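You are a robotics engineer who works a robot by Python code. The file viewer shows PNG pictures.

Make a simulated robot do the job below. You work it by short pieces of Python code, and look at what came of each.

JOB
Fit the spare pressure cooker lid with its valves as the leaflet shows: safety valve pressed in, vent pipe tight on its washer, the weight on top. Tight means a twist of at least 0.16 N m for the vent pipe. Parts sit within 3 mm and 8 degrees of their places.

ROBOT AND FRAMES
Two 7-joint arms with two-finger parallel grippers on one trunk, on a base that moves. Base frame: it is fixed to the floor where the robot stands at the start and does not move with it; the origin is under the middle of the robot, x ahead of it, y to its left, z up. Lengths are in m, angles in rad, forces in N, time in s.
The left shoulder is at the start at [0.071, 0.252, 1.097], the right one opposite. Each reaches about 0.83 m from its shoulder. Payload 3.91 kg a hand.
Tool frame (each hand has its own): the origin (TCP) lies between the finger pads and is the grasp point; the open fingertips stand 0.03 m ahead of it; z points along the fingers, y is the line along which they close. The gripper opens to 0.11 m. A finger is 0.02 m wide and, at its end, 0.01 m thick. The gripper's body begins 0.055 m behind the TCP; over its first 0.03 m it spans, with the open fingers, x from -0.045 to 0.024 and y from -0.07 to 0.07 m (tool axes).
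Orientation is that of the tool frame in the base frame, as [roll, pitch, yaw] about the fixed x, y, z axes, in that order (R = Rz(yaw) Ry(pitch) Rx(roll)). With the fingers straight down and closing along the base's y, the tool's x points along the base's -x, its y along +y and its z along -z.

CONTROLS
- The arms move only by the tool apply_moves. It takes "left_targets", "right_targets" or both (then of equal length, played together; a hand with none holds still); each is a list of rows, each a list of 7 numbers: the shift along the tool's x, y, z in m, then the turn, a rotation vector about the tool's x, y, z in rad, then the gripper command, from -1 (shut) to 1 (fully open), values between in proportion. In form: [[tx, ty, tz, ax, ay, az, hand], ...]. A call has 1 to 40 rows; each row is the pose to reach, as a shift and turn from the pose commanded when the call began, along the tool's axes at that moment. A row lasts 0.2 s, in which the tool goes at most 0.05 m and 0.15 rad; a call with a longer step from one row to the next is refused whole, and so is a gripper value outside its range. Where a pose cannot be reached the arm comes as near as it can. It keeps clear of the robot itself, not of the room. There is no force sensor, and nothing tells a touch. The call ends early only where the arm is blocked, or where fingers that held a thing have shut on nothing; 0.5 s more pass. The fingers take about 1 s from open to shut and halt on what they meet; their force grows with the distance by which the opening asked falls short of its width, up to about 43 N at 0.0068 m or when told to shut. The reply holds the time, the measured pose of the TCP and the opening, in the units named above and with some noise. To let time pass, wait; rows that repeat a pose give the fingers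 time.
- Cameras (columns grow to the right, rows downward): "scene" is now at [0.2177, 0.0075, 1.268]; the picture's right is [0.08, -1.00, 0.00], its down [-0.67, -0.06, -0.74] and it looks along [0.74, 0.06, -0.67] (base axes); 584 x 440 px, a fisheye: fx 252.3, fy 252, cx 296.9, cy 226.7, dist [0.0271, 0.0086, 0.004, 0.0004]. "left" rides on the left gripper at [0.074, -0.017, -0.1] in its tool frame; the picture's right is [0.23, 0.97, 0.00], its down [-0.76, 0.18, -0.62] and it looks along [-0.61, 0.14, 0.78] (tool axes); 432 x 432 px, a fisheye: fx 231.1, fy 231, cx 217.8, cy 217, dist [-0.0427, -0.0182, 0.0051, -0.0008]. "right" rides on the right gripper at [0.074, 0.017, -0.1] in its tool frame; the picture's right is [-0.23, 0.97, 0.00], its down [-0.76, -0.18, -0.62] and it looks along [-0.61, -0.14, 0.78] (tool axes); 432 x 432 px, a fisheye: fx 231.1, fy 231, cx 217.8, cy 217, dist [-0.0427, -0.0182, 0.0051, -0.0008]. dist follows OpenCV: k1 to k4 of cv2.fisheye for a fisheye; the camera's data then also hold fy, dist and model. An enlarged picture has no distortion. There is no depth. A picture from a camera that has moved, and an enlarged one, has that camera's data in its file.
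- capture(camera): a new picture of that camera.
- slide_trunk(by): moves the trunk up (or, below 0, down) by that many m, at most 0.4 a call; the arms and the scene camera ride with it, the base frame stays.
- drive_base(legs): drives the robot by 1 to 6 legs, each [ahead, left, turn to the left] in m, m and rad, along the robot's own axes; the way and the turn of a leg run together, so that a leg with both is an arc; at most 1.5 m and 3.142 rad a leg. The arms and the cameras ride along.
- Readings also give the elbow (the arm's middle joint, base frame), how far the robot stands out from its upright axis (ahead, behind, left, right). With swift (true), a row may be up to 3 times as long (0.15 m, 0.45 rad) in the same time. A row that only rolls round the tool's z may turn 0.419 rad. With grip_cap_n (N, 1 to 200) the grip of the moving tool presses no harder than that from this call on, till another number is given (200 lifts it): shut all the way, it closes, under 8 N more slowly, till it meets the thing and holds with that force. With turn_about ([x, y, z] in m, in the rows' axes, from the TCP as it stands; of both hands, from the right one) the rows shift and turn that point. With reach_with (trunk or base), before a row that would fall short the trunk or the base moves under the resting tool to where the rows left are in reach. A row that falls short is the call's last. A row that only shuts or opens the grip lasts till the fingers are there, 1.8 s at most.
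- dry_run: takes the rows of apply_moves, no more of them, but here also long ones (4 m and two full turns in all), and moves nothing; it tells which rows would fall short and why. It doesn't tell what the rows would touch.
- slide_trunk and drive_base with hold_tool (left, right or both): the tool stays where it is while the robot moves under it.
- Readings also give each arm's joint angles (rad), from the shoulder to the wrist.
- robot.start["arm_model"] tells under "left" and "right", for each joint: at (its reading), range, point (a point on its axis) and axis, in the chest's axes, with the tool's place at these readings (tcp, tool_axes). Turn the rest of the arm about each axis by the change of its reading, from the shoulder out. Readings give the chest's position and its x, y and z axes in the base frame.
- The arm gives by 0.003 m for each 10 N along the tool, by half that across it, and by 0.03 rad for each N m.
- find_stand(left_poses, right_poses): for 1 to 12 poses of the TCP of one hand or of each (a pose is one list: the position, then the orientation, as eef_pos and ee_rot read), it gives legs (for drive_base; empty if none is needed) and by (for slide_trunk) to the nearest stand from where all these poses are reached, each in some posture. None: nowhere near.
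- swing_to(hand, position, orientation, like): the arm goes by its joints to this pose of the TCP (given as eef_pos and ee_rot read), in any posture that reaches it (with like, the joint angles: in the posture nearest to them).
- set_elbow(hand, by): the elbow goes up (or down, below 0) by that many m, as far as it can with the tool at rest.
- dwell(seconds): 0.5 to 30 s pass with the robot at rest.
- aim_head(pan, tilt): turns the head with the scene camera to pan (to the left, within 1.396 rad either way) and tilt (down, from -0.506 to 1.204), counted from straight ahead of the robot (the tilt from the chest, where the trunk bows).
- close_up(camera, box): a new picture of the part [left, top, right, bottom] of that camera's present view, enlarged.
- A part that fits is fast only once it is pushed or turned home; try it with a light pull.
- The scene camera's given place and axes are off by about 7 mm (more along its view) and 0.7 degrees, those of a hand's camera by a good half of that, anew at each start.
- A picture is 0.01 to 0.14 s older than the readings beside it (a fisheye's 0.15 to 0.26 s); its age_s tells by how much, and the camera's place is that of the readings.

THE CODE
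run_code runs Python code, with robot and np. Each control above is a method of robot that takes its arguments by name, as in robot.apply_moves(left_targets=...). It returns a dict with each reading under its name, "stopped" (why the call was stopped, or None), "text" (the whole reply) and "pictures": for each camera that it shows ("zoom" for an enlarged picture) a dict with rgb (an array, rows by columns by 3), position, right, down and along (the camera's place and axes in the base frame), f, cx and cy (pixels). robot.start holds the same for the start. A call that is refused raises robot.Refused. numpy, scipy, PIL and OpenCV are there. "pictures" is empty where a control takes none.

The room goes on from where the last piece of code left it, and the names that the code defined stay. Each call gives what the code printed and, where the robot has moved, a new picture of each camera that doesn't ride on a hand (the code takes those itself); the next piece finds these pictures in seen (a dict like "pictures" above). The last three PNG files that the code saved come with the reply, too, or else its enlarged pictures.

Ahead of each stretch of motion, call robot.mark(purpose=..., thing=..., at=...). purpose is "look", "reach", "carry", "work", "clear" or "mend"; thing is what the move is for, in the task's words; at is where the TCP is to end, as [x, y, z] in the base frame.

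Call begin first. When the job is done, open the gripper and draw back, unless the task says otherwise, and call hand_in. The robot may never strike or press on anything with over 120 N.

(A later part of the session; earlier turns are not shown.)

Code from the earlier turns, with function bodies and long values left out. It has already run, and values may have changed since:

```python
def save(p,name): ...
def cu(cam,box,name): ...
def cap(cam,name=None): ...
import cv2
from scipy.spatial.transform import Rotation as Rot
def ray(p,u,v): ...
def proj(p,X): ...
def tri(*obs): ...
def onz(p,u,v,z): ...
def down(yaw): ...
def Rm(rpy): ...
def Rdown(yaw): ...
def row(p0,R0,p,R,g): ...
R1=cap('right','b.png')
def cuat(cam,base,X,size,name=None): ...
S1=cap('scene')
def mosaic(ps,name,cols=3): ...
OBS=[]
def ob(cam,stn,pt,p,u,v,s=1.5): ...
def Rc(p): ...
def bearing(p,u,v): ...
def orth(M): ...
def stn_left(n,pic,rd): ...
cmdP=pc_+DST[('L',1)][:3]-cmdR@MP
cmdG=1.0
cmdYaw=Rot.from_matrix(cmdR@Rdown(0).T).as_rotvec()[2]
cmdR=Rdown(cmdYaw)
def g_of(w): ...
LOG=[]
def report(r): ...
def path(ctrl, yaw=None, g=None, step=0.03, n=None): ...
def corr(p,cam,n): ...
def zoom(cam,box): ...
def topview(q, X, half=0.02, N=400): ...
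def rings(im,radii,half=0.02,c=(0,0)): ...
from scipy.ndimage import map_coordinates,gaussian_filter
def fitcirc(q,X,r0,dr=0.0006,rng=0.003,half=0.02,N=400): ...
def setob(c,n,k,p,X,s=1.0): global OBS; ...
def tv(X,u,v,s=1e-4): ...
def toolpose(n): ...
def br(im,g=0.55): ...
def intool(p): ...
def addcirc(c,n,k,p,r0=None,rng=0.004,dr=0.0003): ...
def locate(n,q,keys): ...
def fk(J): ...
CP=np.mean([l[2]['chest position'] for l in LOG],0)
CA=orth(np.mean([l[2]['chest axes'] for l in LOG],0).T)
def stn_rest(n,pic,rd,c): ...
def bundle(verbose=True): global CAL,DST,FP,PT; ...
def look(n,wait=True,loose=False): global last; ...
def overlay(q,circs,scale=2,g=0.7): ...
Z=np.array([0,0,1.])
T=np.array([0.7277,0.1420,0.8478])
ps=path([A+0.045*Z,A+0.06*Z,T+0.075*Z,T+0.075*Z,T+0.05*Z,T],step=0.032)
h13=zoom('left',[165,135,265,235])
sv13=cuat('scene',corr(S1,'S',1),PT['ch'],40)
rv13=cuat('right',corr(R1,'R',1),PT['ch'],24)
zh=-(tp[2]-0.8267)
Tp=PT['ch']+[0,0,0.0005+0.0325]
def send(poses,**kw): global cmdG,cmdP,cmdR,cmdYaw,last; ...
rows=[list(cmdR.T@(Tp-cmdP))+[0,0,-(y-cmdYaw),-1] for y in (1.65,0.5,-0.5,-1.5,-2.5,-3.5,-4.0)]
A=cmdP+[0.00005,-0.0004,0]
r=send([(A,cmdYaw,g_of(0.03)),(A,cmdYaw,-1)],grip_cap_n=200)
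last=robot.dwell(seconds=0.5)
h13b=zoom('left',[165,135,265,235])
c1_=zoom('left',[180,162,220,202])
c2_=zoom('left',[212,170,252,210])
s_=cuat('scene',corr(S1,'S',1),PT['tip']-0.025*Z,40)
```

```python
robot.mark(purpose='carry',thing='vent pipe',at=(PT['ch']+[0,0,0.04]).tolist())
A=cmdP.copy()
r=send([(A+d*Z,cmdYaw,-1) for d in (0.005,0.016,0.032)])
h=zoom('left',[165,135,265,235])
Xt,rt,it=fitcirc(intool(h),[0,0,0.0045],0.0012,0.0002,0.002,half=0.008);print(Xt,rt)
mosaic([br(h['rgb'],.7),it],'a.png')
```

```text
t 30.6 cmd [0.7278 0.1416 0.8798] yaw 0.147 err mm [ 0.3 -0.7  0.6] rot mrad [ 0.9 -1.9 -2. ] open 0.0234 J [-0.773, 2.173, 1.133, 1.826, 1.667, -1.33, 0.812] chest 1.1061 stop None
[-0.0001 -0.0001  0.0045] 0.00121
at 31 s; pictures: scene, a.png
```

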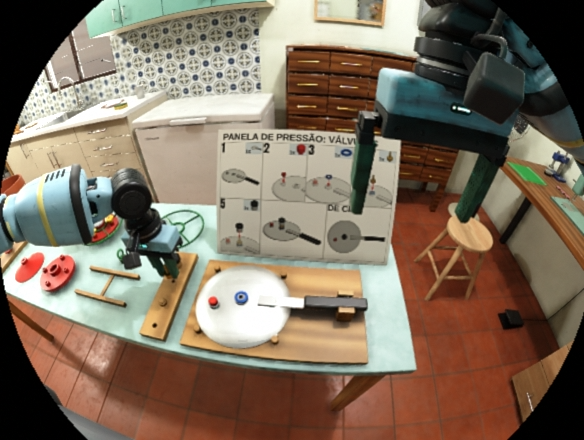

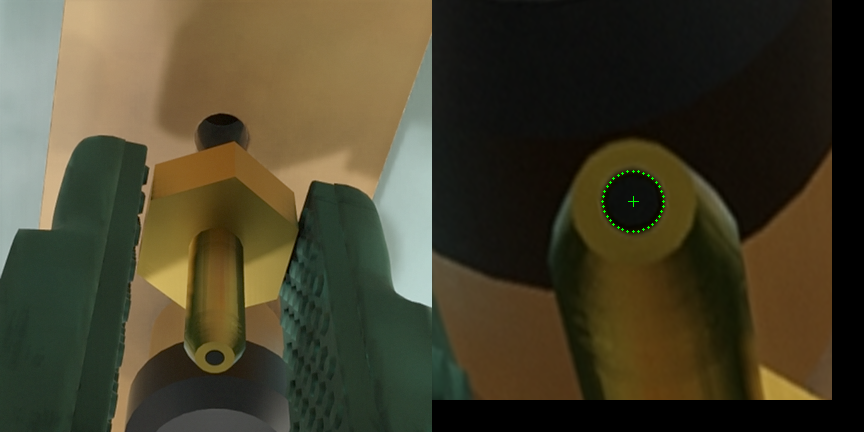

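```python
A=cmdP.copy();T=PT['ch']+[0,0,0.048]
ps=path([A+0.04*Z,T+0.045*Z,T+0.03*Z,T],n=12)
y0=cmdYaw;inc=np.array([0.07,0.13,0.147,0.147,0.147,0.147,0.147,0.147,0.147,0.14,0.1,0.035])
ps=[(p,y0+y,g) for (p,_,g),y in zip(ps,np.cumsum(inc))]
print(np.array([np.r_[p[0],p[1]] for p in ps]))
r=send(ps)
L14=look(14);q=corr(L14,'L',14)
h14=zoom('left',[165,135,265,235])
sv14=cuat('scene',corr(S1,'S',1),PT['ch']+0.01*Z,40)
rv14=cuat('right',corr(R1,'R',1),PT['ch']+0.01*Z,26)
VL14,ims=locate(14,q,('peg','vtop'))
mosaic([br(h14['rgb'],.7),L14,rv14,sv14]+ims,'a.png',3)
```

```text
[[ 0.7277  0.1391  0.8874  0.2166]
 [ 0.7275  0.1293  0.8961  0.3466]
 [ 0.7272  0.1138  0.9035  0.4936]
 [ 0.7269  0.0944  0.9094  0.6406]
 [ 0.7265  0.0726  0.9139  0.7876]
 [ 0.7261  0.0494  0.9169  0.9346]
 [ 0.7256  0.0262  0.9183  1.0816]
 [ 0.7252  0.0039  0.9178  1.2286]
 [ 0.7249 -0.0161  0.9144  1.3756]
 [ 0.7246 -0.0309  0.9061  1.5156]
 [ 0.7245 -0.0356  0.894   1.6156]
 [ 0.7245 -0.0358  0.8859  1.6506]]
t 33.4 cmd [ 0.7245 -0.0358  0.8859] yaw 1.651 err mm [-0.7  0.7 -0.5] rot mrad [-1.9 -0.8  3. ] open 0.0234 J [-0.782, 2.56, 1.178, 1.906, 1.709, -1.269, 2.766] chest 1.1058 stop None
fk err [-1.7  0.2 -0.9]
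peg L 14 [-0.6   1.05  0.  ] 5.63
vtop L 14 [-0.18  0.75  0.  ] 7.02
at 34 s; pictures: scene, a.png
```

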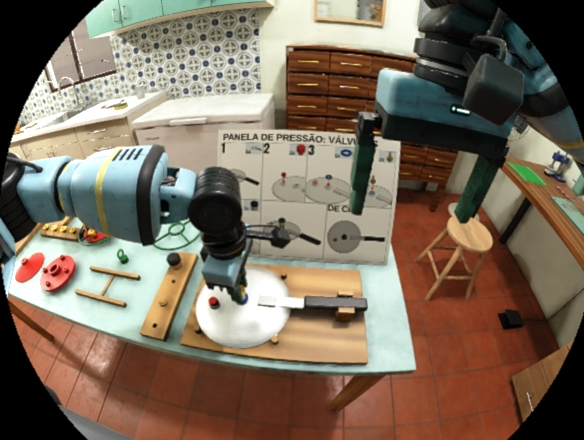

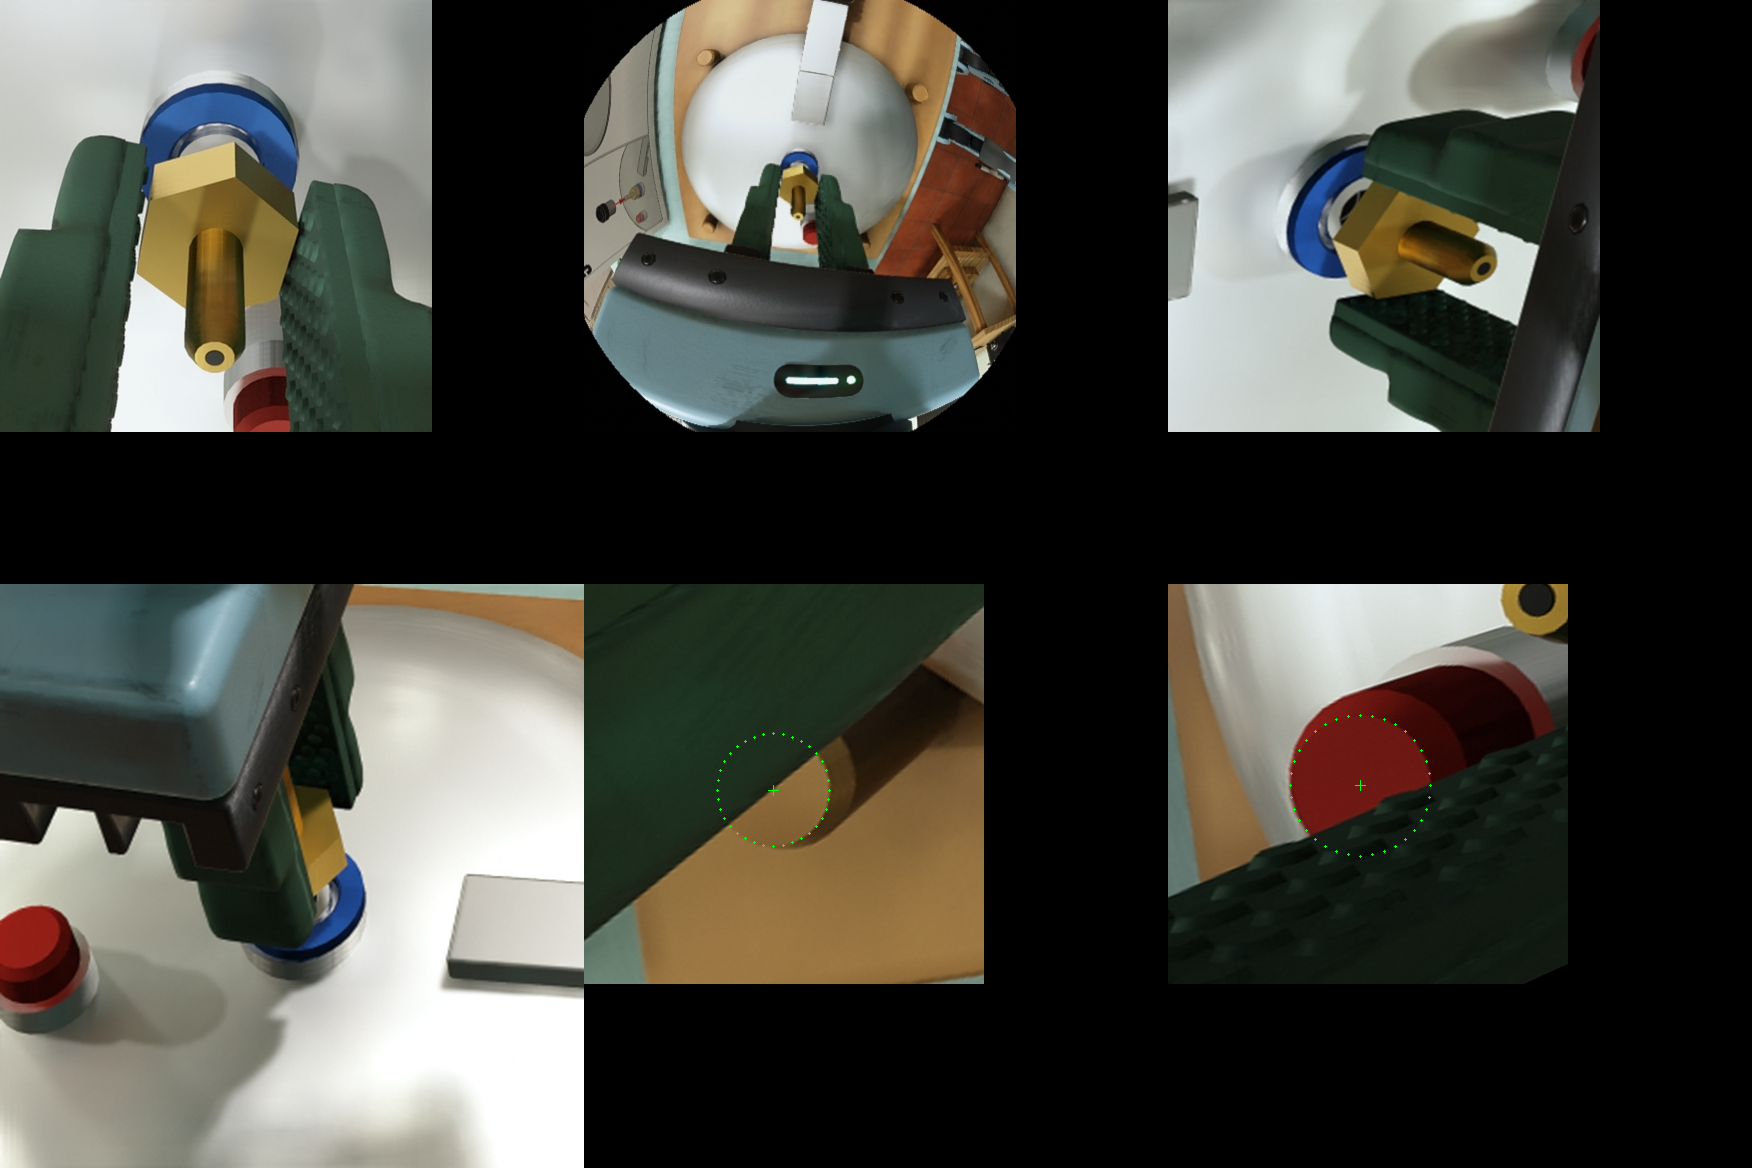

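```python
hh=zoom('left',[188,140,243,195]);qq=corr(hh,'L',14)
Xc,rc,i1=fitcirc(qq,PT['ch'],0.0072,0.0001,0.002);Xw,rw,i2=fitcirc(qq,PT['ch']+0.0004*Z,0.0135,0.0001,0.002)
print((Xc-PT['ch'])*1000,rc,(Xw-PT['ch'])*1000,rw)
bk=zoom('left',[200,100,250,150])
mosaic([i1,i2,rings(topview(qq,PT['ch']-0.0035*Z),[0.014],c=Xc-PT['ch']),bk],'a.png',4)
qb=corr(bk,'L',14);print(proj(qb,[0.7196,-0.0721,0.834]),proj(qb,[0.7402,-0.0688,0.8348]))
print(fitcirc(intool(h14),[0,0,0.0045],0.0012,0.0002,0.002,half=0.008)[:2])
qr=corr(rv14,'R',1)
Xw2,_,_=fitcirc(qr,PT['ch']+0.0004*Z,0.0135,0.0001,0.003)
print('right cam: tip - washer',(onz(qr,1483.5-1168,267,cmdP[2]+0.0045)-Xw2)*1000)
```

```text
[-0.5    1.425  0.   ] 0.007275 [ 0.45 -1.15  0.4 ] 0.0134
[317.3357 219.2162] [ 80.3324 184.0727]
(array([-0.    , -0.0001,  0.0045]), np.float64(0.00121))
right cam: tip - washer [ 0.3112  1.404  52.1   ]
at 34 s; pictures: a.png
```

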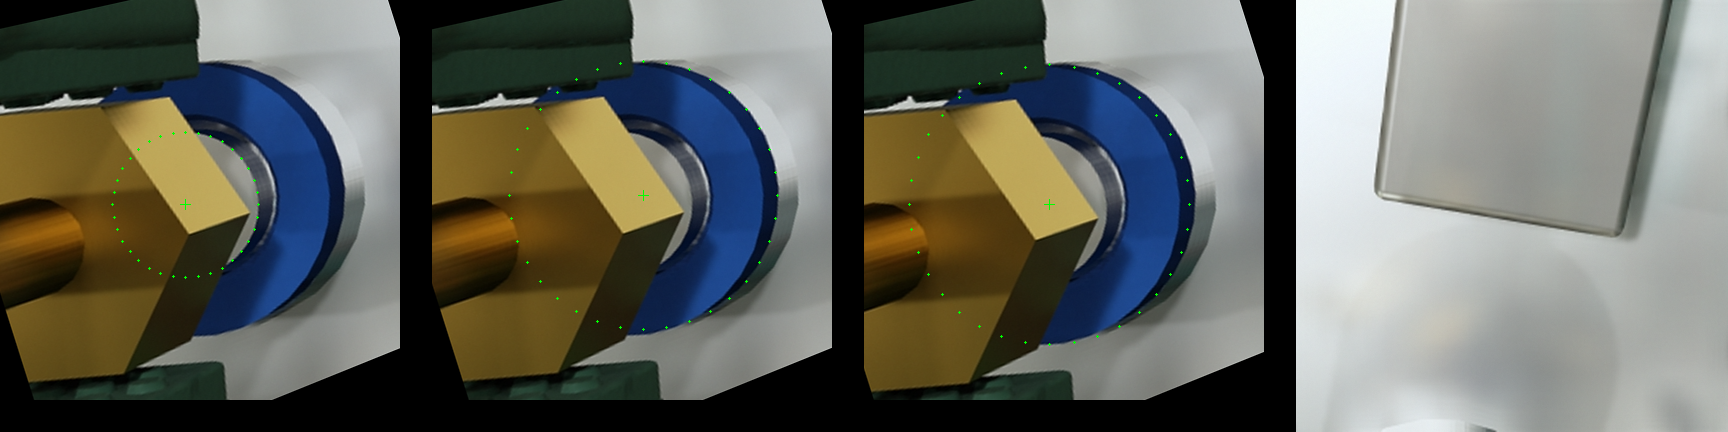

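```python
setob('L',14,'ch',hh,Xc,2)
for k in ('peg','vtop'): OBS[:]=[o[:6]+(2,) if o[:3]==('L',14,k) else o for o in OBS]
OBS[:]=[o[:6]+(4,) if o[:3]==('L',11,'vtop') else o for o in OBS]
bundle();tp,tR=toolpose(14);print('err',tp-cmdP,'shift',PT['ch']-(tp+tR@[0.0001,-0.0001,0.0427]))
q13=corr(rv13,'R',1)
Xc13,rc,_=fitcirc(q13,PT['ch'],0.0072,0.00012);Xw13,_,_=fitcirc(q13,PT['ch']+0.0004*Z,0.0135,0.00012)
Xc14,rc14,ic=fitcirc(qr,Xc13,0.0072,0.0001,0.0012)
print(Xc13-PT['ch'],Xc14-PT['ch'],Xw13-PT['ch'],Xw2-PT['ch'])
zt=tp[2]-0.0207
print('tip',onz(qr,315.5,267,tp[2]+0.0045)-Xc14)
mosaic([rings(topview(q13,Xc13),[0.0072,0.00475]),rings(topview(qr,Xc13),[0.0072,0.00475]),ic,rings(topview(qr,np.r_[Xc14[:2],zt]),[0.0127,0.004]),rings(topview(qr,np.r_[Xc14[:2],zt-0.012]),[0.0127]),rings(topview(qr,np.r_[Xc14[:2],tp[2]+0.0045]),[0.0025])],'a.png')
```

```text
res ('R', 1, 'weight') [1.4248 4.7056]
chi2 113.65950933983568 dof 183 L [ 0.0019 -0.0004  0.0045  0.0002 -0.0015  0.0026]
c1 [0.585  0.1504 0.8153]
c1l [0.5851 0.1504 0.799 ]
c2 [0.5941 0.0913 0.8148]
c2l [0.5941 0.0915 0.7992]
c3 [0.8191 0.1253 0.8175]
ch [ 0.7242 -0.0356  0.8385]
peg [0.6372 0.0284 0.8278]
tip [0.7275 0.1418 0.8524]
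valve [0.6139 0.1245 0.8266]
vh [0.6965 0.0127 0.837 ]
vtop [0.6963 0.0133 0.8484]
washer [0.6683 0.1328 0.8273]
weight [0.7712 0.1572 0.8505]
err [ 0.     -0.0006 -0.0002] shift [-0.0005  0.001  -0.0045]
[-0.0008  0.0017  0.    ] [-0.0007  0.0008  0.    ] [-0.0004  0.0007  0.0004] [-0.0009 -0.0011 -0.0002]
tip [ 0.0003 -0.0004  0.0517]
at 34 s; pictures: a.png
```

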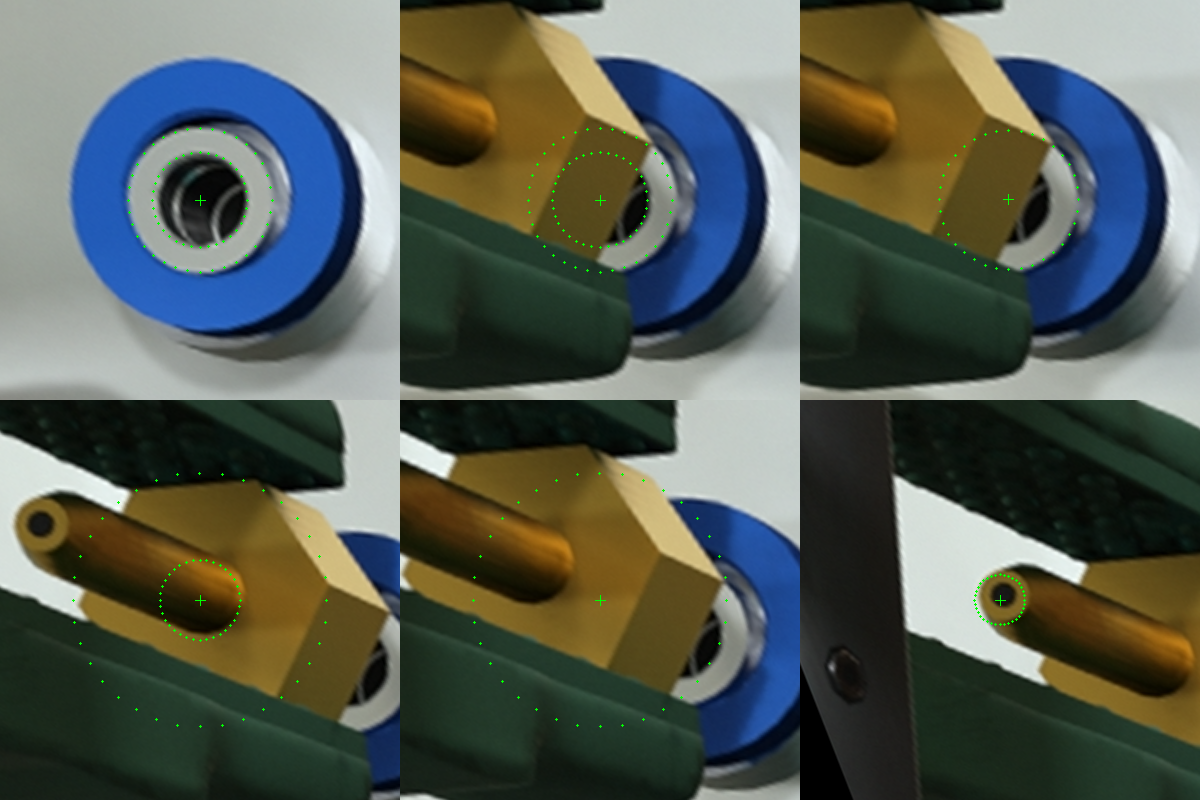

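```python
Tp=cmdP+[-0.00055,0.0007,-0.014]
r=send([(Tp+d*Z,cmdYaw,-1) for d in (0.012,0.009,0.006,0.003)])
def fkerr(): 
    p,R=fk(last['left_joint angles']);cp=np.r_[CP[:2],last['chest position'][2]]
    return np.round((CP+CA@p-cmdP)*1000,1),np.round(Rot.from_matrix(CA@R@cmdR.T).as_rotvec()*1000,1)
L15=look(15,loose=True);print(fkerr())
h15=zoom('left',[165,135,265,235])
print(fitcirc(intool(h15),[0,0,0.0045],0.0012,0.0002,0.002,half=0.008)[:2])
rv15=cuat('right',corr(R1,'R',1),PT['ch']+0.01*Z,26)
sv15=cuat('scene',corr(S1,'S',1),PT['ch']+0.01*Z,40)
mosaic([br(h15['rgb'],.7),rv15,sv15],'a.png')
```

```text
t 34.9 cmd [ 0.724  -0.0351  0.8749] yaw 1.651 err mm [0.1 2.  0.9] rot mrad [-2.   0.4 -0. ] open 0.0234 J [-0.794, 2.562, 1.164, 1.904, 1.691, -1.253, 2.768] chest 1.1059 stop None
fk err [-0.8  0.2  1.6]
(array([-0.8,  0.2,  1.6]), array([-1. , -0.5, -0.5]))
(array([-0.0001,  0.    ,  0.0045]), np.float64(0.00122))
at 35 s; pictures: scene, a.png
```

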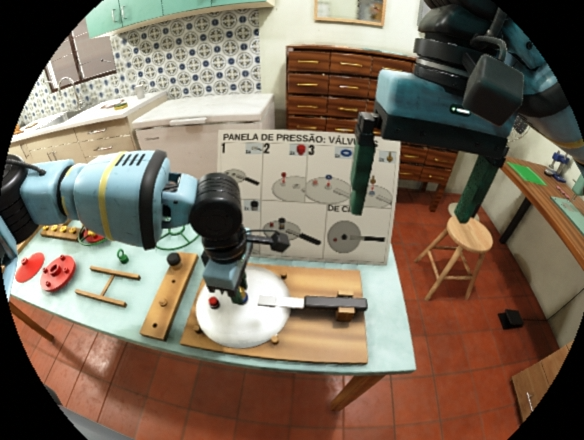

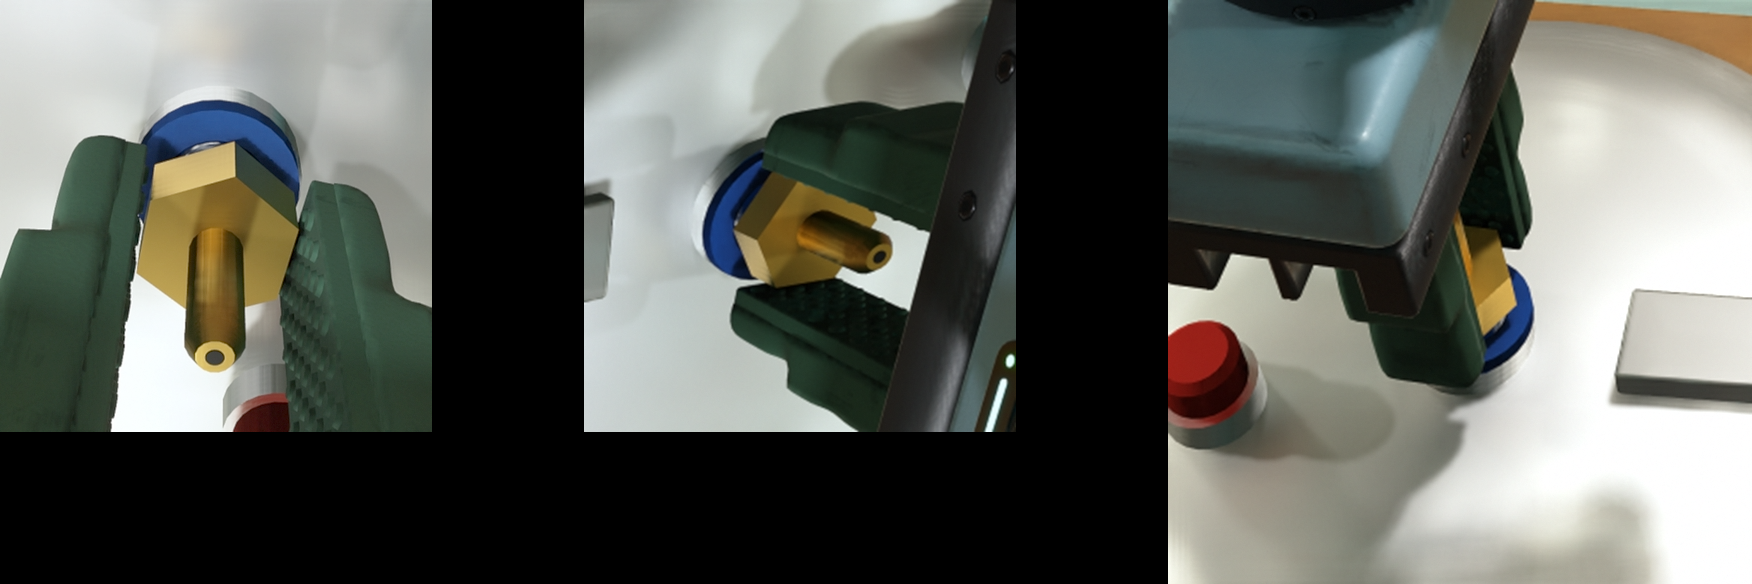

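```python
robot.mark(purpose='work',thing='vent pipe',at=Tp.tolist())
def turn(total,dz,step=0.3):
    n=max(1,int(np.ceil(abs(total)/step)));A=cmdP.copy();y0=cmdYaw
    r=send([(A+dz*i/n*Z,y0-total*i/n,cmdG) for i in range(1,n+1)])
    e,er=fkerr();print('fk',e,er,'height over seat mm %.1f'%((cmdP[2]-Tp[2])*1000+e[2]+0.9));return r
def hexang(h):
    im=topview(intool(h),[0,0,-0.0207]);F=np.sqrt(im.astype(float))
    gx=gaussian_filter(F,(1.2,1.2,0),order=(0,1,0));gy=gaussian_filter(F,(1.2,1.2,0),order=(1,0,0))
    A_=(gx*gx).sum(2);B=(gx*gy).sum(2);C=(gy*gy).sum(2);best=(0,)
    t=np.linspace(-58,58,20)
    for a in np.arange(-30,30,0.5):
        an=np.radians(a+60*np.arange(6))[:,None];ca=np.cos(an)+0*t;sa=np.sin(an)+0*t
        u=(199.5+110*ca-t*sa).ravel();v=(199.5+110*sa+t*ca).ravel();ca=ca.ravel();sa=sa.ravel()
        D=np.array(np.meshgrid(np.arange(-10,11,2),np.arange(-10,11,2))).reshape(2,-1).T
        m=lambda I:map_coordinates(I,[v+D[:,1,None],u+D[:,0,None]],order=1)
        s=(np.maximum(m(A_)*ca*ca+2*m(B)*ca*sa+m(C)*sa*sa,0)**.25).mean(1)
        if s.max()>best[0]: best=(s.max(),a,D[s.argmax()])
    return best[1:],im
print(hexang(h15)[0])
r=turn(1.8,-0.0008)
h16=zoom('left',[165,135,265,235]);a_,im=hexang(h16);print(a_)
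sv16=cuat('scene',corr(S1,'S',1),PT['ch']+0.01*Z,40)
mosaic([br(h16['rgb'],.7),im,sv16],'a.png')
```

```text
(np.float64(0.0), array([ 0, -2]))
t 37.0 cmd [ 0.724  -0.0351  0.8741] yaw -0.149 err mm [-0.1  2.1  1.3] rot mrad [ 0.4 -1.1 -0.2] open 0.0234 J [-0.84, 2.548, 1.22, 1.904, 1.662, -1.299, 0.974] chest 1.1056 stop None
fk [-1.4  0.4  1.7] [2.3 2.4 2. ] height over seat mm 4.8
(np.float64(-0.5), array([ 2, -2]))
at 37 s; pictures: scene, a.png
```

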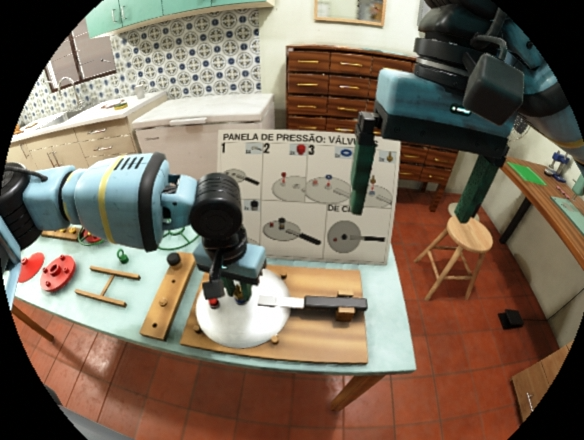

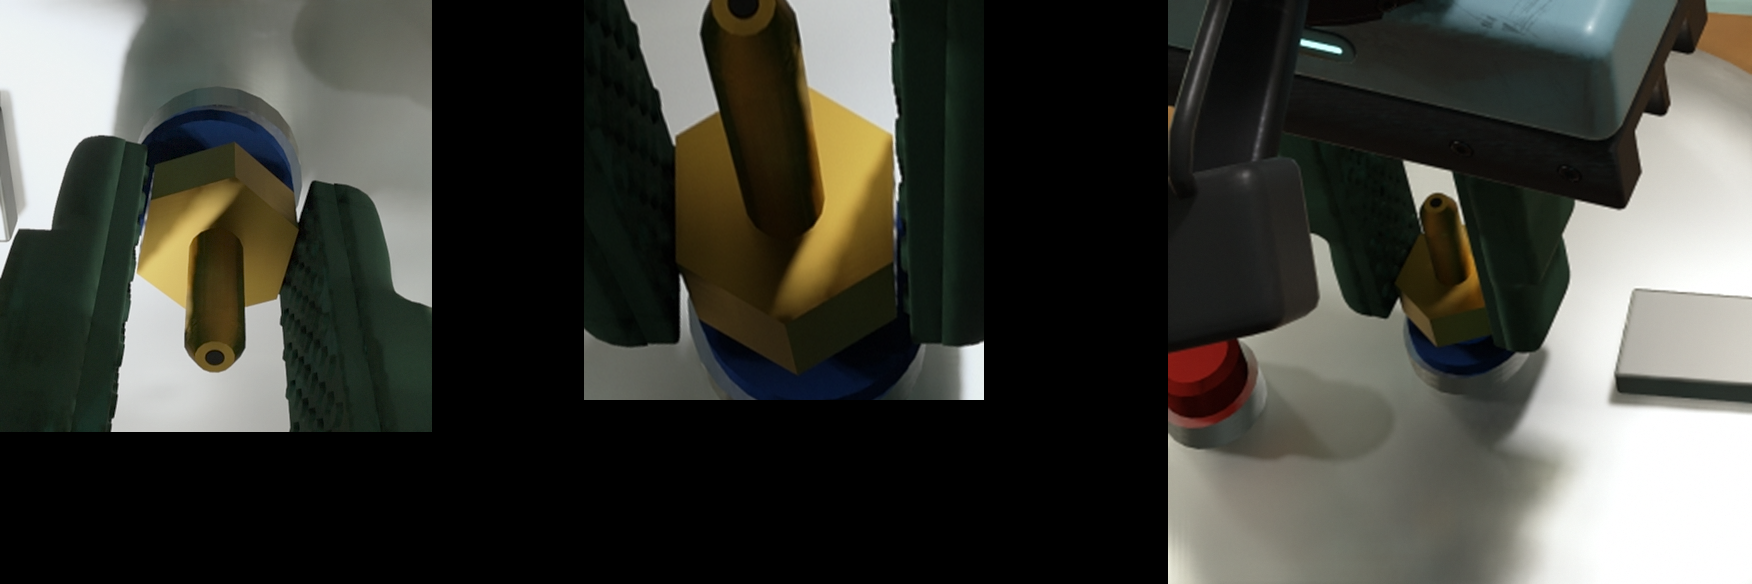

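```python
r=turn(3.8,-0.0016,step=0.32)
h17=zoom('left',[165,135,265,235]);a_,im=hexang(h17);print(a_)
sv17=cuat('scene',corr(S1,'S',1),PT['ch']+0.01*Z,40)
mosaic([br(h17['rgb'],.7),im,sv17],'a.png')
```

```text
t 39.8 cmd [ 0.724  -0.0351  0.8725] yaw -3.949 err mm [-1.2  1.   1.8] rot mrad [-1.1 -0.3 -2.2] open 0.0234 J [-0.899, 2.534, 1.286, 1.902, 1.625, -1.342, -2.827] chest 1.1074 stop None
fk [-1.  -0.1  0.8] [-2.   1.5 -2.2] height over seat mm 2.3
(np.float64(-1.0), array([ 0, -2]))
at 40 s; pictures: scene, a.png
```

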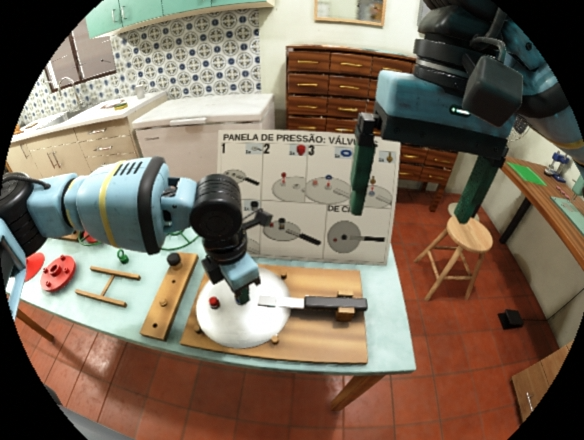

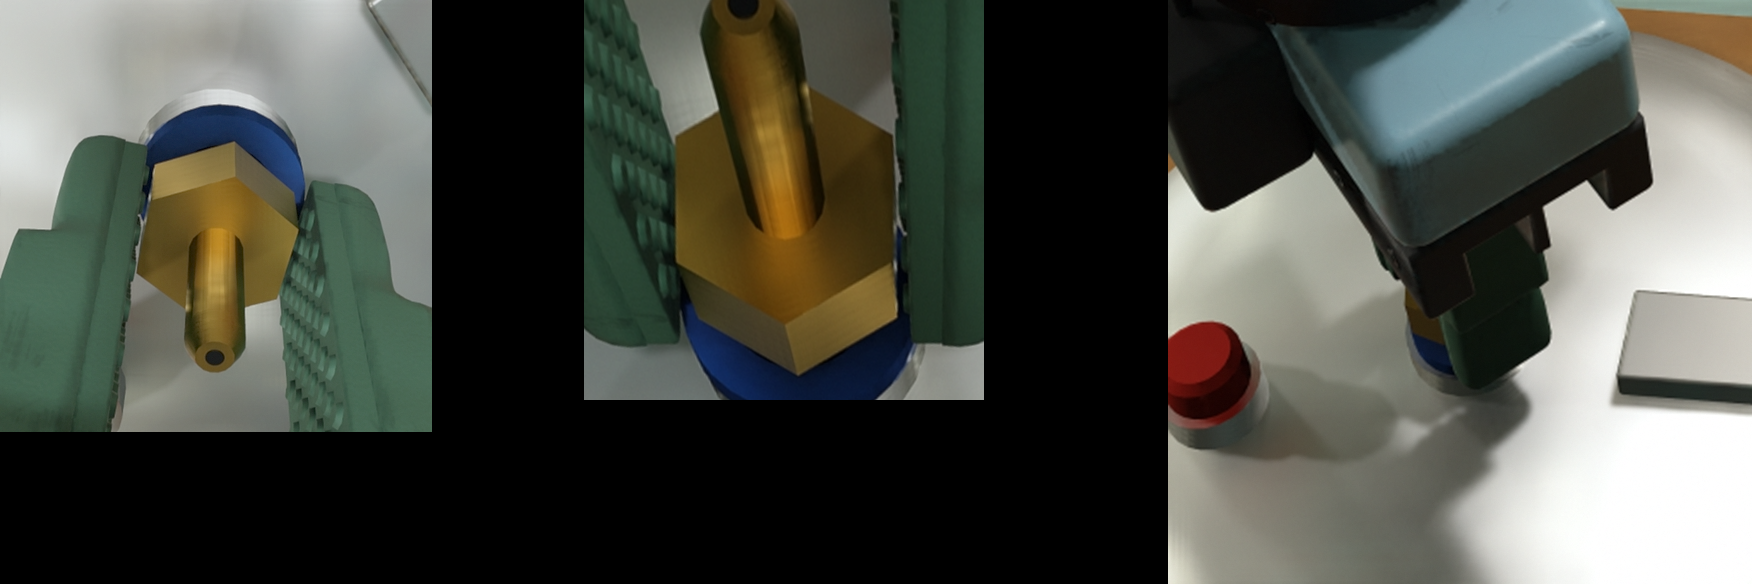

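```python
A=Tp+0.0023*Z
r=send([(A,cmdYaw,-1),(A,cmdYaw,g_of(0.036))])
y0=cmdYaw;inc=np.r_[0.2,[0.403]*12,0.2];inc*=5.236/inc.sum()
r=send([(A,y0+y,cmdG) for y in np.cumsum(inc)]+[(A,y0+5.236,-1)])
print(fkerr())
L18=look(18,wait=False)
h18=zoom('left',[165,135,265,235]);a_,im=hexang(h18);print(a_)
print(fitcirc(intool(h18),[0,0,0.0045],0.0012,0.0002,0.002,half=0.008)[:2])
sv18=cuat('scene',corr(S1,'S',1),PT['ch']+0.01*Z,40)
rv18=cuat('right',corr(R1,'R',1),PT['ch']+0.01*Z,26)
mosaic([br(h18['rgb'],.7),im,sv18,rv15,rv18],'a.png')
```

```text
t 40.5 cmd [ 0.724  -0.0351  0.8742] yaw -3.949 err mm [-0.3 -0.3 -0. ] rot mrad [-1.8  0.5 -3.2] open 0.0366 J [-0.899, 2.534, 1.285, 1.902, 1.623, -1.34, -2.827] chest 1.1073 stop None
t 44.2 cmd [ 0.724  -0.0351  0.8742] yaw 1.287 err mm [ 0.1  0.1 -1.1] rot mrad [4.2 3.6 3. ] open 0.0235 J [-0.815, 2.56, 1.18, 1.899, 1.679, -1.267, 2.405] chest 1.1069 stop None
(array([-0.7,  0.4, -1. ]), array([1.7, 3.9, 2.3]))
fk err [-0.7  0.4 -1. ]
(np.float64(0.0), array([-2, -4]))
(array([0.0005, 0.0003, 0.0045]), np.float64(0.00126))
at 44 s; pictures: scene, a.png
```

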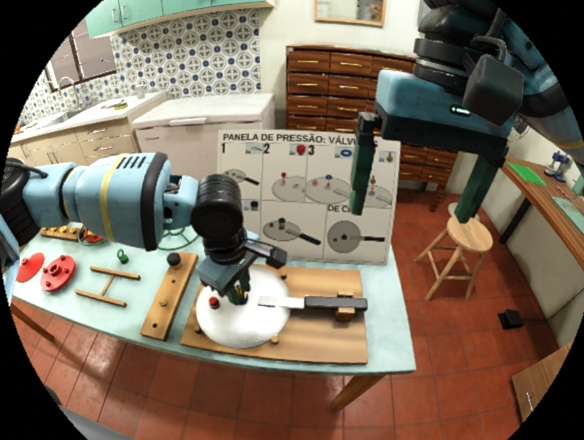

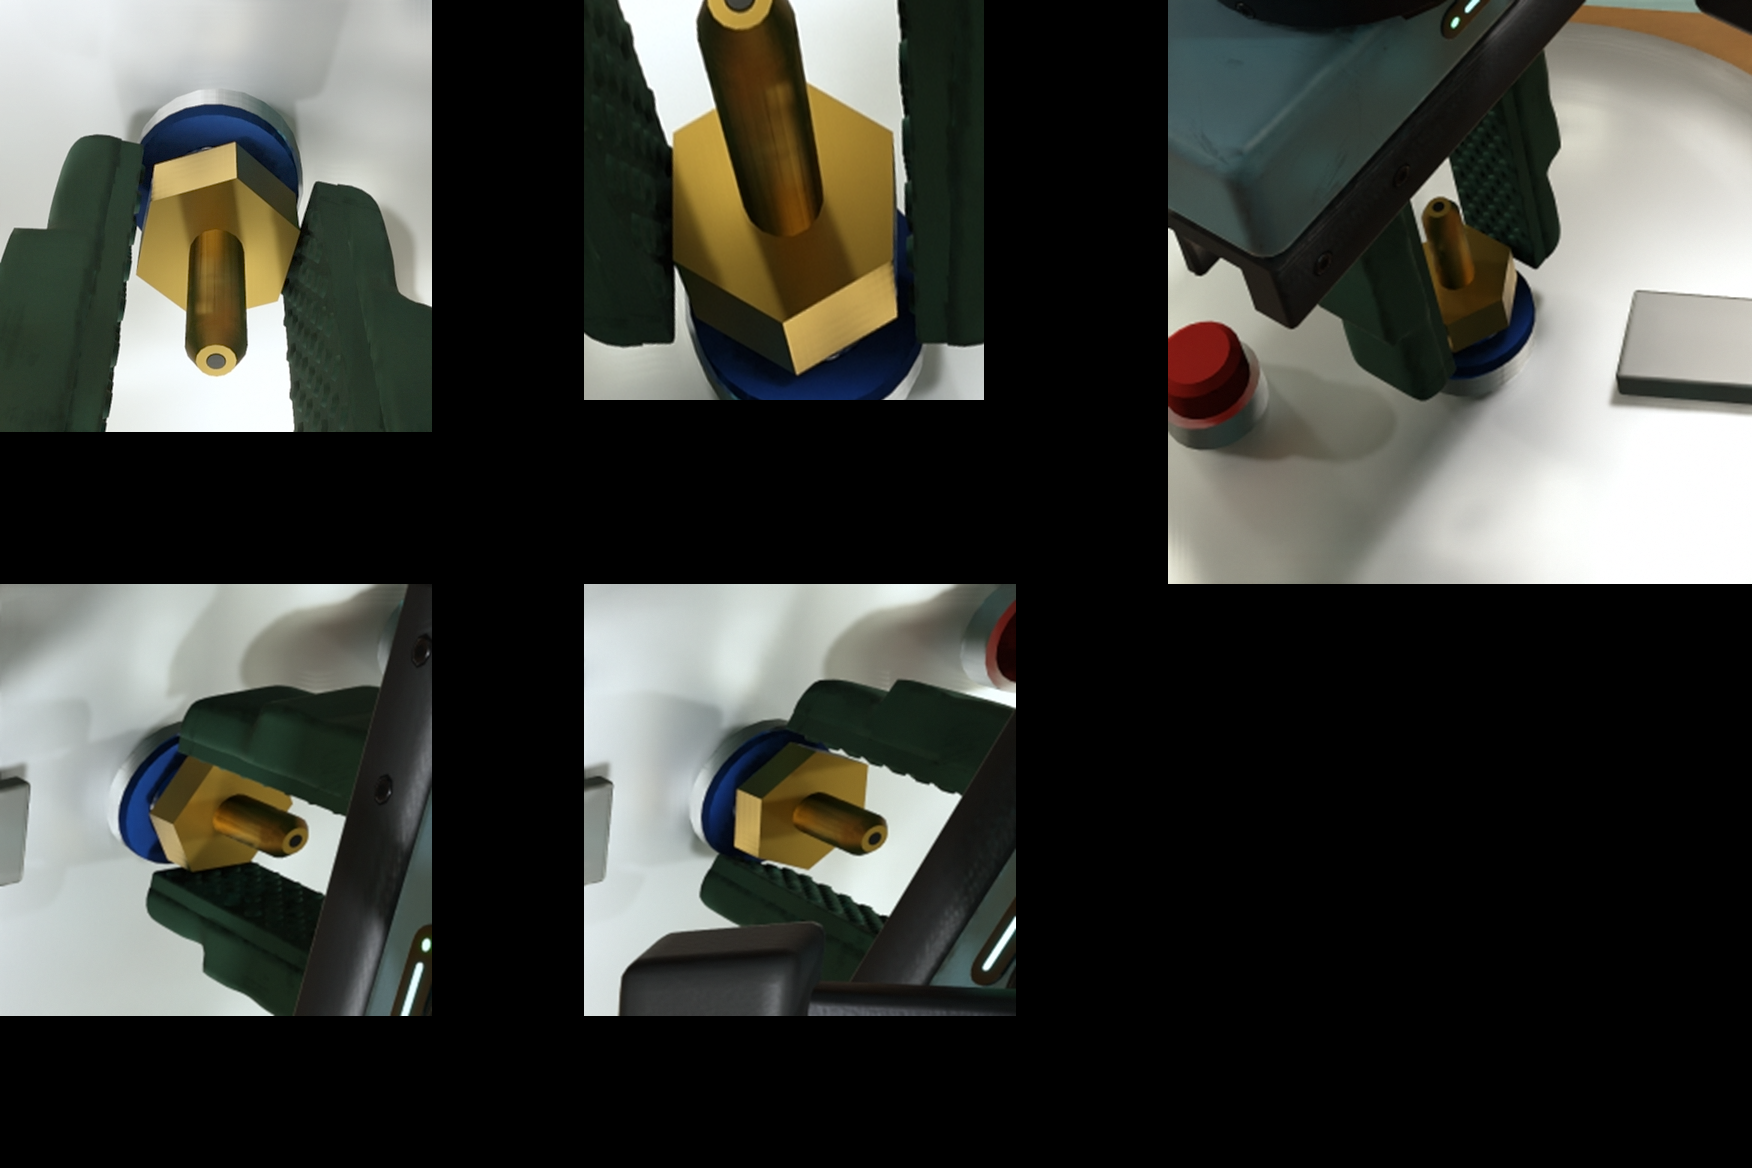

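```python
def lag():
    e,er=fkerr();e2=Rot.from_matrix(Rm(last['left_ee_rot'])@cmdR.T).as_rotvec()[2]*1000
    return er[2],e2
for tot,dz in ((3.2,-0.0017),(1.05,-0.0005),(1.05,-0.0005)):
    r=turn(tot,dz,step=0.32)
    h=zoom('left',[165,135,265,235]);a_,im=hexang(h);print(a_,lag())
    if max(lag())>7 or abs(a_[0])>3 or r['stopped']: break
print(fitcirc(intool(h),[0,0,0.0045],0.0012,0.0002,0.002,half=0.008)[:2])
sv19=cuat('scene',corr(S1,'S',1),PT['ch']+0.01*Z,40)
rv19=cuat('right',corr(R1,'R',1),PT['ch']+0.01*Z,26)
mosaic([br(h['rgb'],.7),rv19,sv19],'a.png')
```

```text
t 46.6 cmd [ 0.724  -0.0351  0.8725] yaw -1.913 err mm [-1.3 -0.6 -0.4] rot mrad [-5.7 -3.9 -4.2] open 0.0235 J [-0.86, 2.539, 1.243, 1.908, 1.642, -1.309, -0.789] chest 1.1051 stop None
fk [-0.9  0.5  2.6] [-1.7 -5.6 -1. ] height over seat mm 4.1
(np.float64(0.0), array([-2, -4])) (np.float64(-1.0), np.float64(-4.204772491403329))
t 47.9 cmd [ 0.724  -0.0351  0.872 ] yaw -2.963 err mm [-1.5 -0.2 -0.2] rot mrad [-3.2 -2.6  0.8] open 0.0235 J [-0.895, 2.532, 1.281, 1.906, 1.623, -1.335, -1.836] chest 1.1061 stop None
fk [-1.1  0.1  1.3] [-3.8 -2.9  1.1] height over seat mm 2.3
(np.float64(0.0), array([-2, -4])) (np.float64(1.1), np.float64(0.780431833069174))
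t 49.0 cmd [ 0.724  -0.0351  0.8715] yaw -4.013 err mm [-1.   0.3  0.8] rot mrad [-2.4  1.3 -3.2] open 0.0235 J [-0.902, 2.531, 1.286, 1.902, 1.621, -1.34, -2.892] chest 1.1066 stop None
fk [-0.6  0.9  0.6] [-3.   0.  -1.1] height over seat mm 1.1
(np.float64(0.0), array([-2, -4])) (np.float64(-1.1), np.float64(-3.217268666059142))
(array([0.0004, 0.0003, 0.0045]), np.float64(0.00124))
at 49 s; pictures: scene, a.png
```

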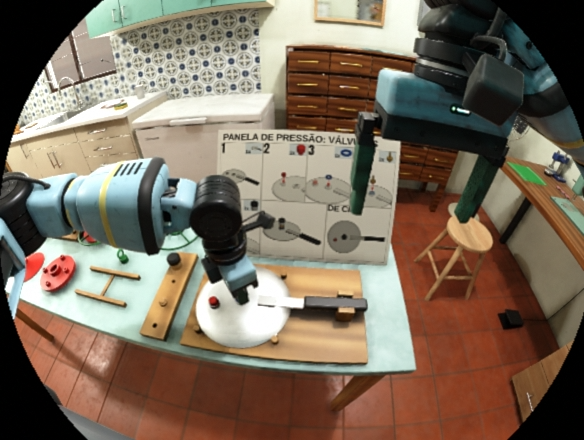

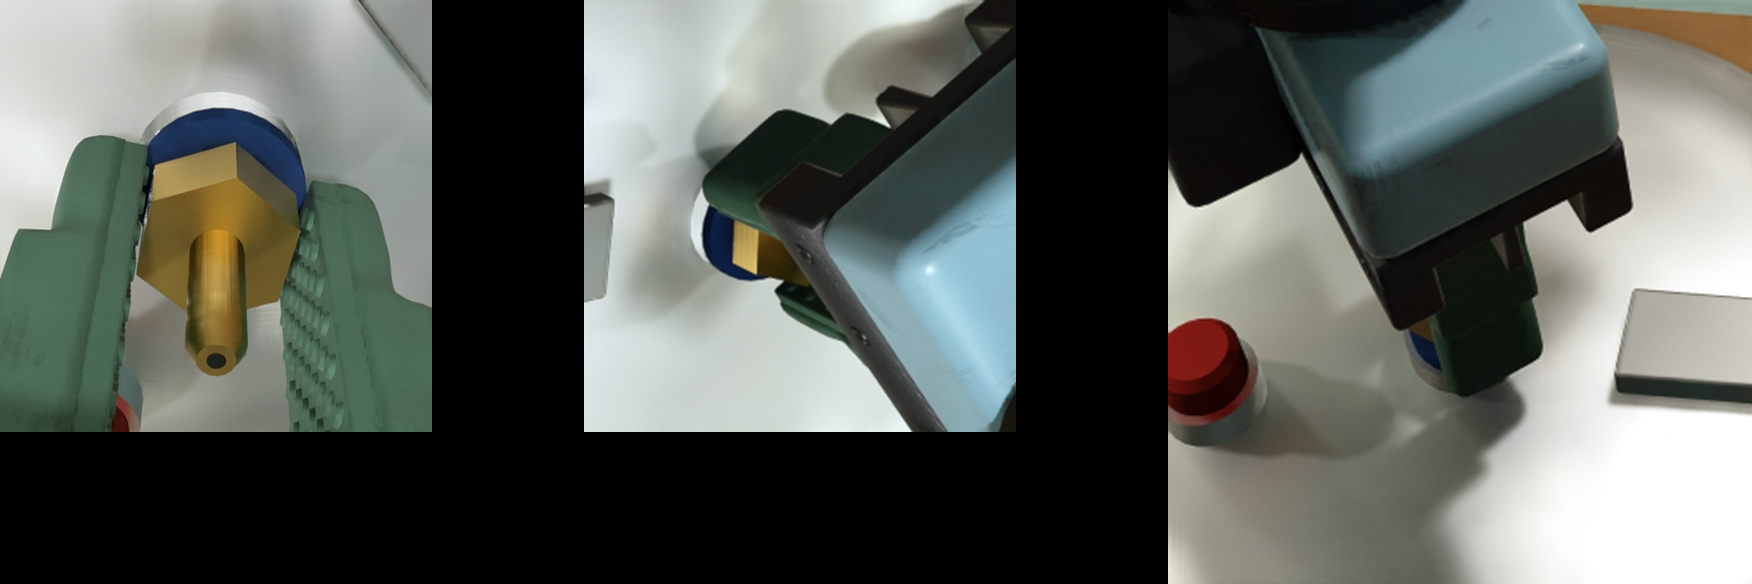

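```python
A=Tp+0.0014*Z
y0=cmdYaw
r=send([(A,y0,-1),(A,y0,g_of(0.036))]+[(A,y0+y,g_of(0.036)) for y in np.cumsum(inc)]+[(A,y0+5.236,-1)])
print(fkerr())
L20=look(20,wait=False)
h20=zoom('left',[165,135,265,235]);a_,im=hexang(h20);print(a_)
print(fitcirc(intool(h20),[0,0,0.0045],0.0012,0.0002,0.002,half=0.008)[:2])
sv20=cuat('scene',corr(S1,'S',1),PT['ch']+0.01*Z,40)
rv20=cuat('right',corr(R1,'R',1),PT['ch']+0.01*Z,26)
def tipheight(sv):
    q=corr(sv,'S',1)
    Xv,_,i1=fitcirc(q,PT['vtop'],0.007,0.0001,0.003)
    T0=PT['ch']+0.0375*Z
    Xt,_,i2=fitcirc(q,T0,0.0013,0.0002,0.005,half=0.012)
    d=T0-q['position'];s=d[:2]/-d[2];e=((Xt-T0)-(Xv-PT['vtop']))[:2]-ref
    print('tip over seat mm',round(e@s/(s@s)*1000,2),'across',round(float(e[0]*s[1]-e[1]*s[0])/np.linalg.norm(s)*1000,2),'valve off',(Xv-PT['vtop'])*1000);return i1,i2
q=corr(sv13,'S',1)
ref=((fitcirc(q,PT['ch'],0.0072,0.0001)[0]-PT['ch'])-(fitcirc(q,PT['vtop'],0.007,0.0001)[0]-PT['vtop']))[:2]
ims=[i for s in (sv16,sv18,sv20) for i in tipheight(s)]
mosaic([br(h20['rgb'],.7),rv20,sv20],'a.png');mosaic(ims,'b.png',6)
```

```text
t 53.3 cmd [ 0.724  -0.0351  0.8733] yaw 1.223 err mm [-0.9  0.3  0.7] rot mrad [ 0.7 -0.9 -0. ] open 0.0235 J [-0.822, 2.559, 1.185, 1.902, 1.669, -1.267, 2.344] chest 1.1083 stop None
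(array([-0.8, -0.3, -1.4]), array([ 0.9, -0.2, -0.6]))
fk err [-0.8 -0.3 -1.4]
(np.float64(0.5), array([ 0, -6]))
(array([0.0004, 0.    , 0.0045]), np.float64(0.00124))
tip over seat mm 6.02 across 1.65 valve off [-2.9   -1.425  0.   ]
tip over seat mm -0.12 across 1.19 valve off [ 0.2  -0.15  0.  ]
tip over seat mm -1.93 across 1.14 valve off [0.475 0.    0.   ]
at 53 s; pictures: scene, a.png
```

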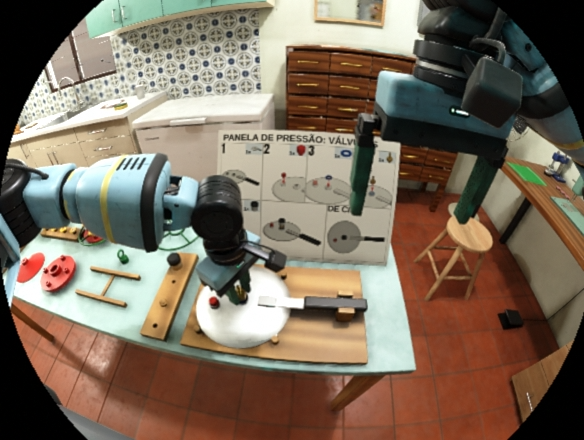

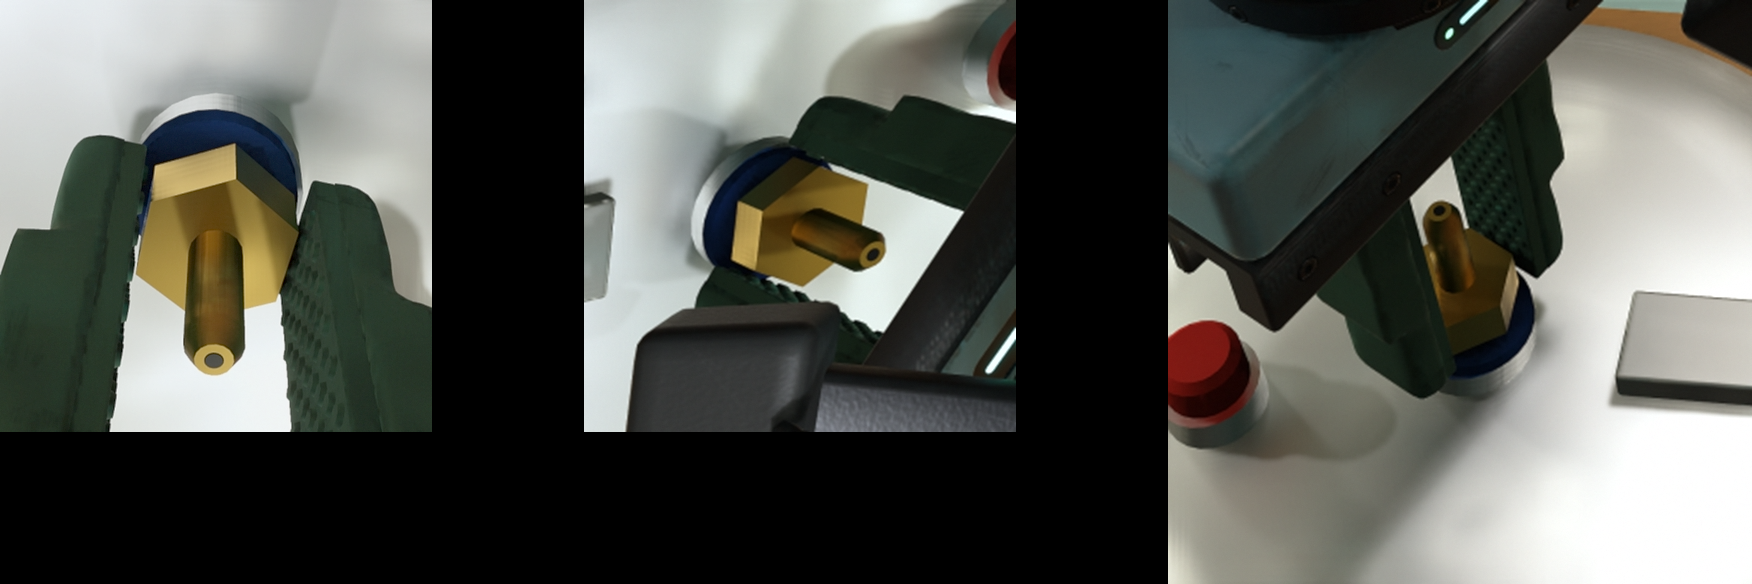

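```python
q=corr(sv13,'S',1)
a1=fitcirc(q,PT['ch'],0.0072,0.0001);a2=fitcirc(q,PT['vtop'],0.007,0.0001,0.001)
print(ref,a1[0]-PT['ch'],a2[0]-PT['vtop'])
ref=((a1[0]-PT['ch'])-(a2[0]-PT['vtop']))[:2]
ims=[i for s in (sv18,sv20) for i in tipheight(s)]
mosaic([a1[2],a2[2]]+ims,'b.png',3)
HB=[322,282,374,326]
hb0=zoom('scene',HB);hr0=zoom('right',[205,108,265,158])
mosaic([hb0,hr0],'a.png')
```

```text
[0.0002 0.004 ] [-0.0011  0.0015  0.    ] [ 0.0002 -0.0011  0.    ]
tip over seat mm 2.72 across 0.89 valve off [ 0.2  -0.15  0.  ]
tip over seat mm 0.91 across 0.84 valve off [0.475 0.    0.   ]
at 53 s; pictures: b.png, a.png
```

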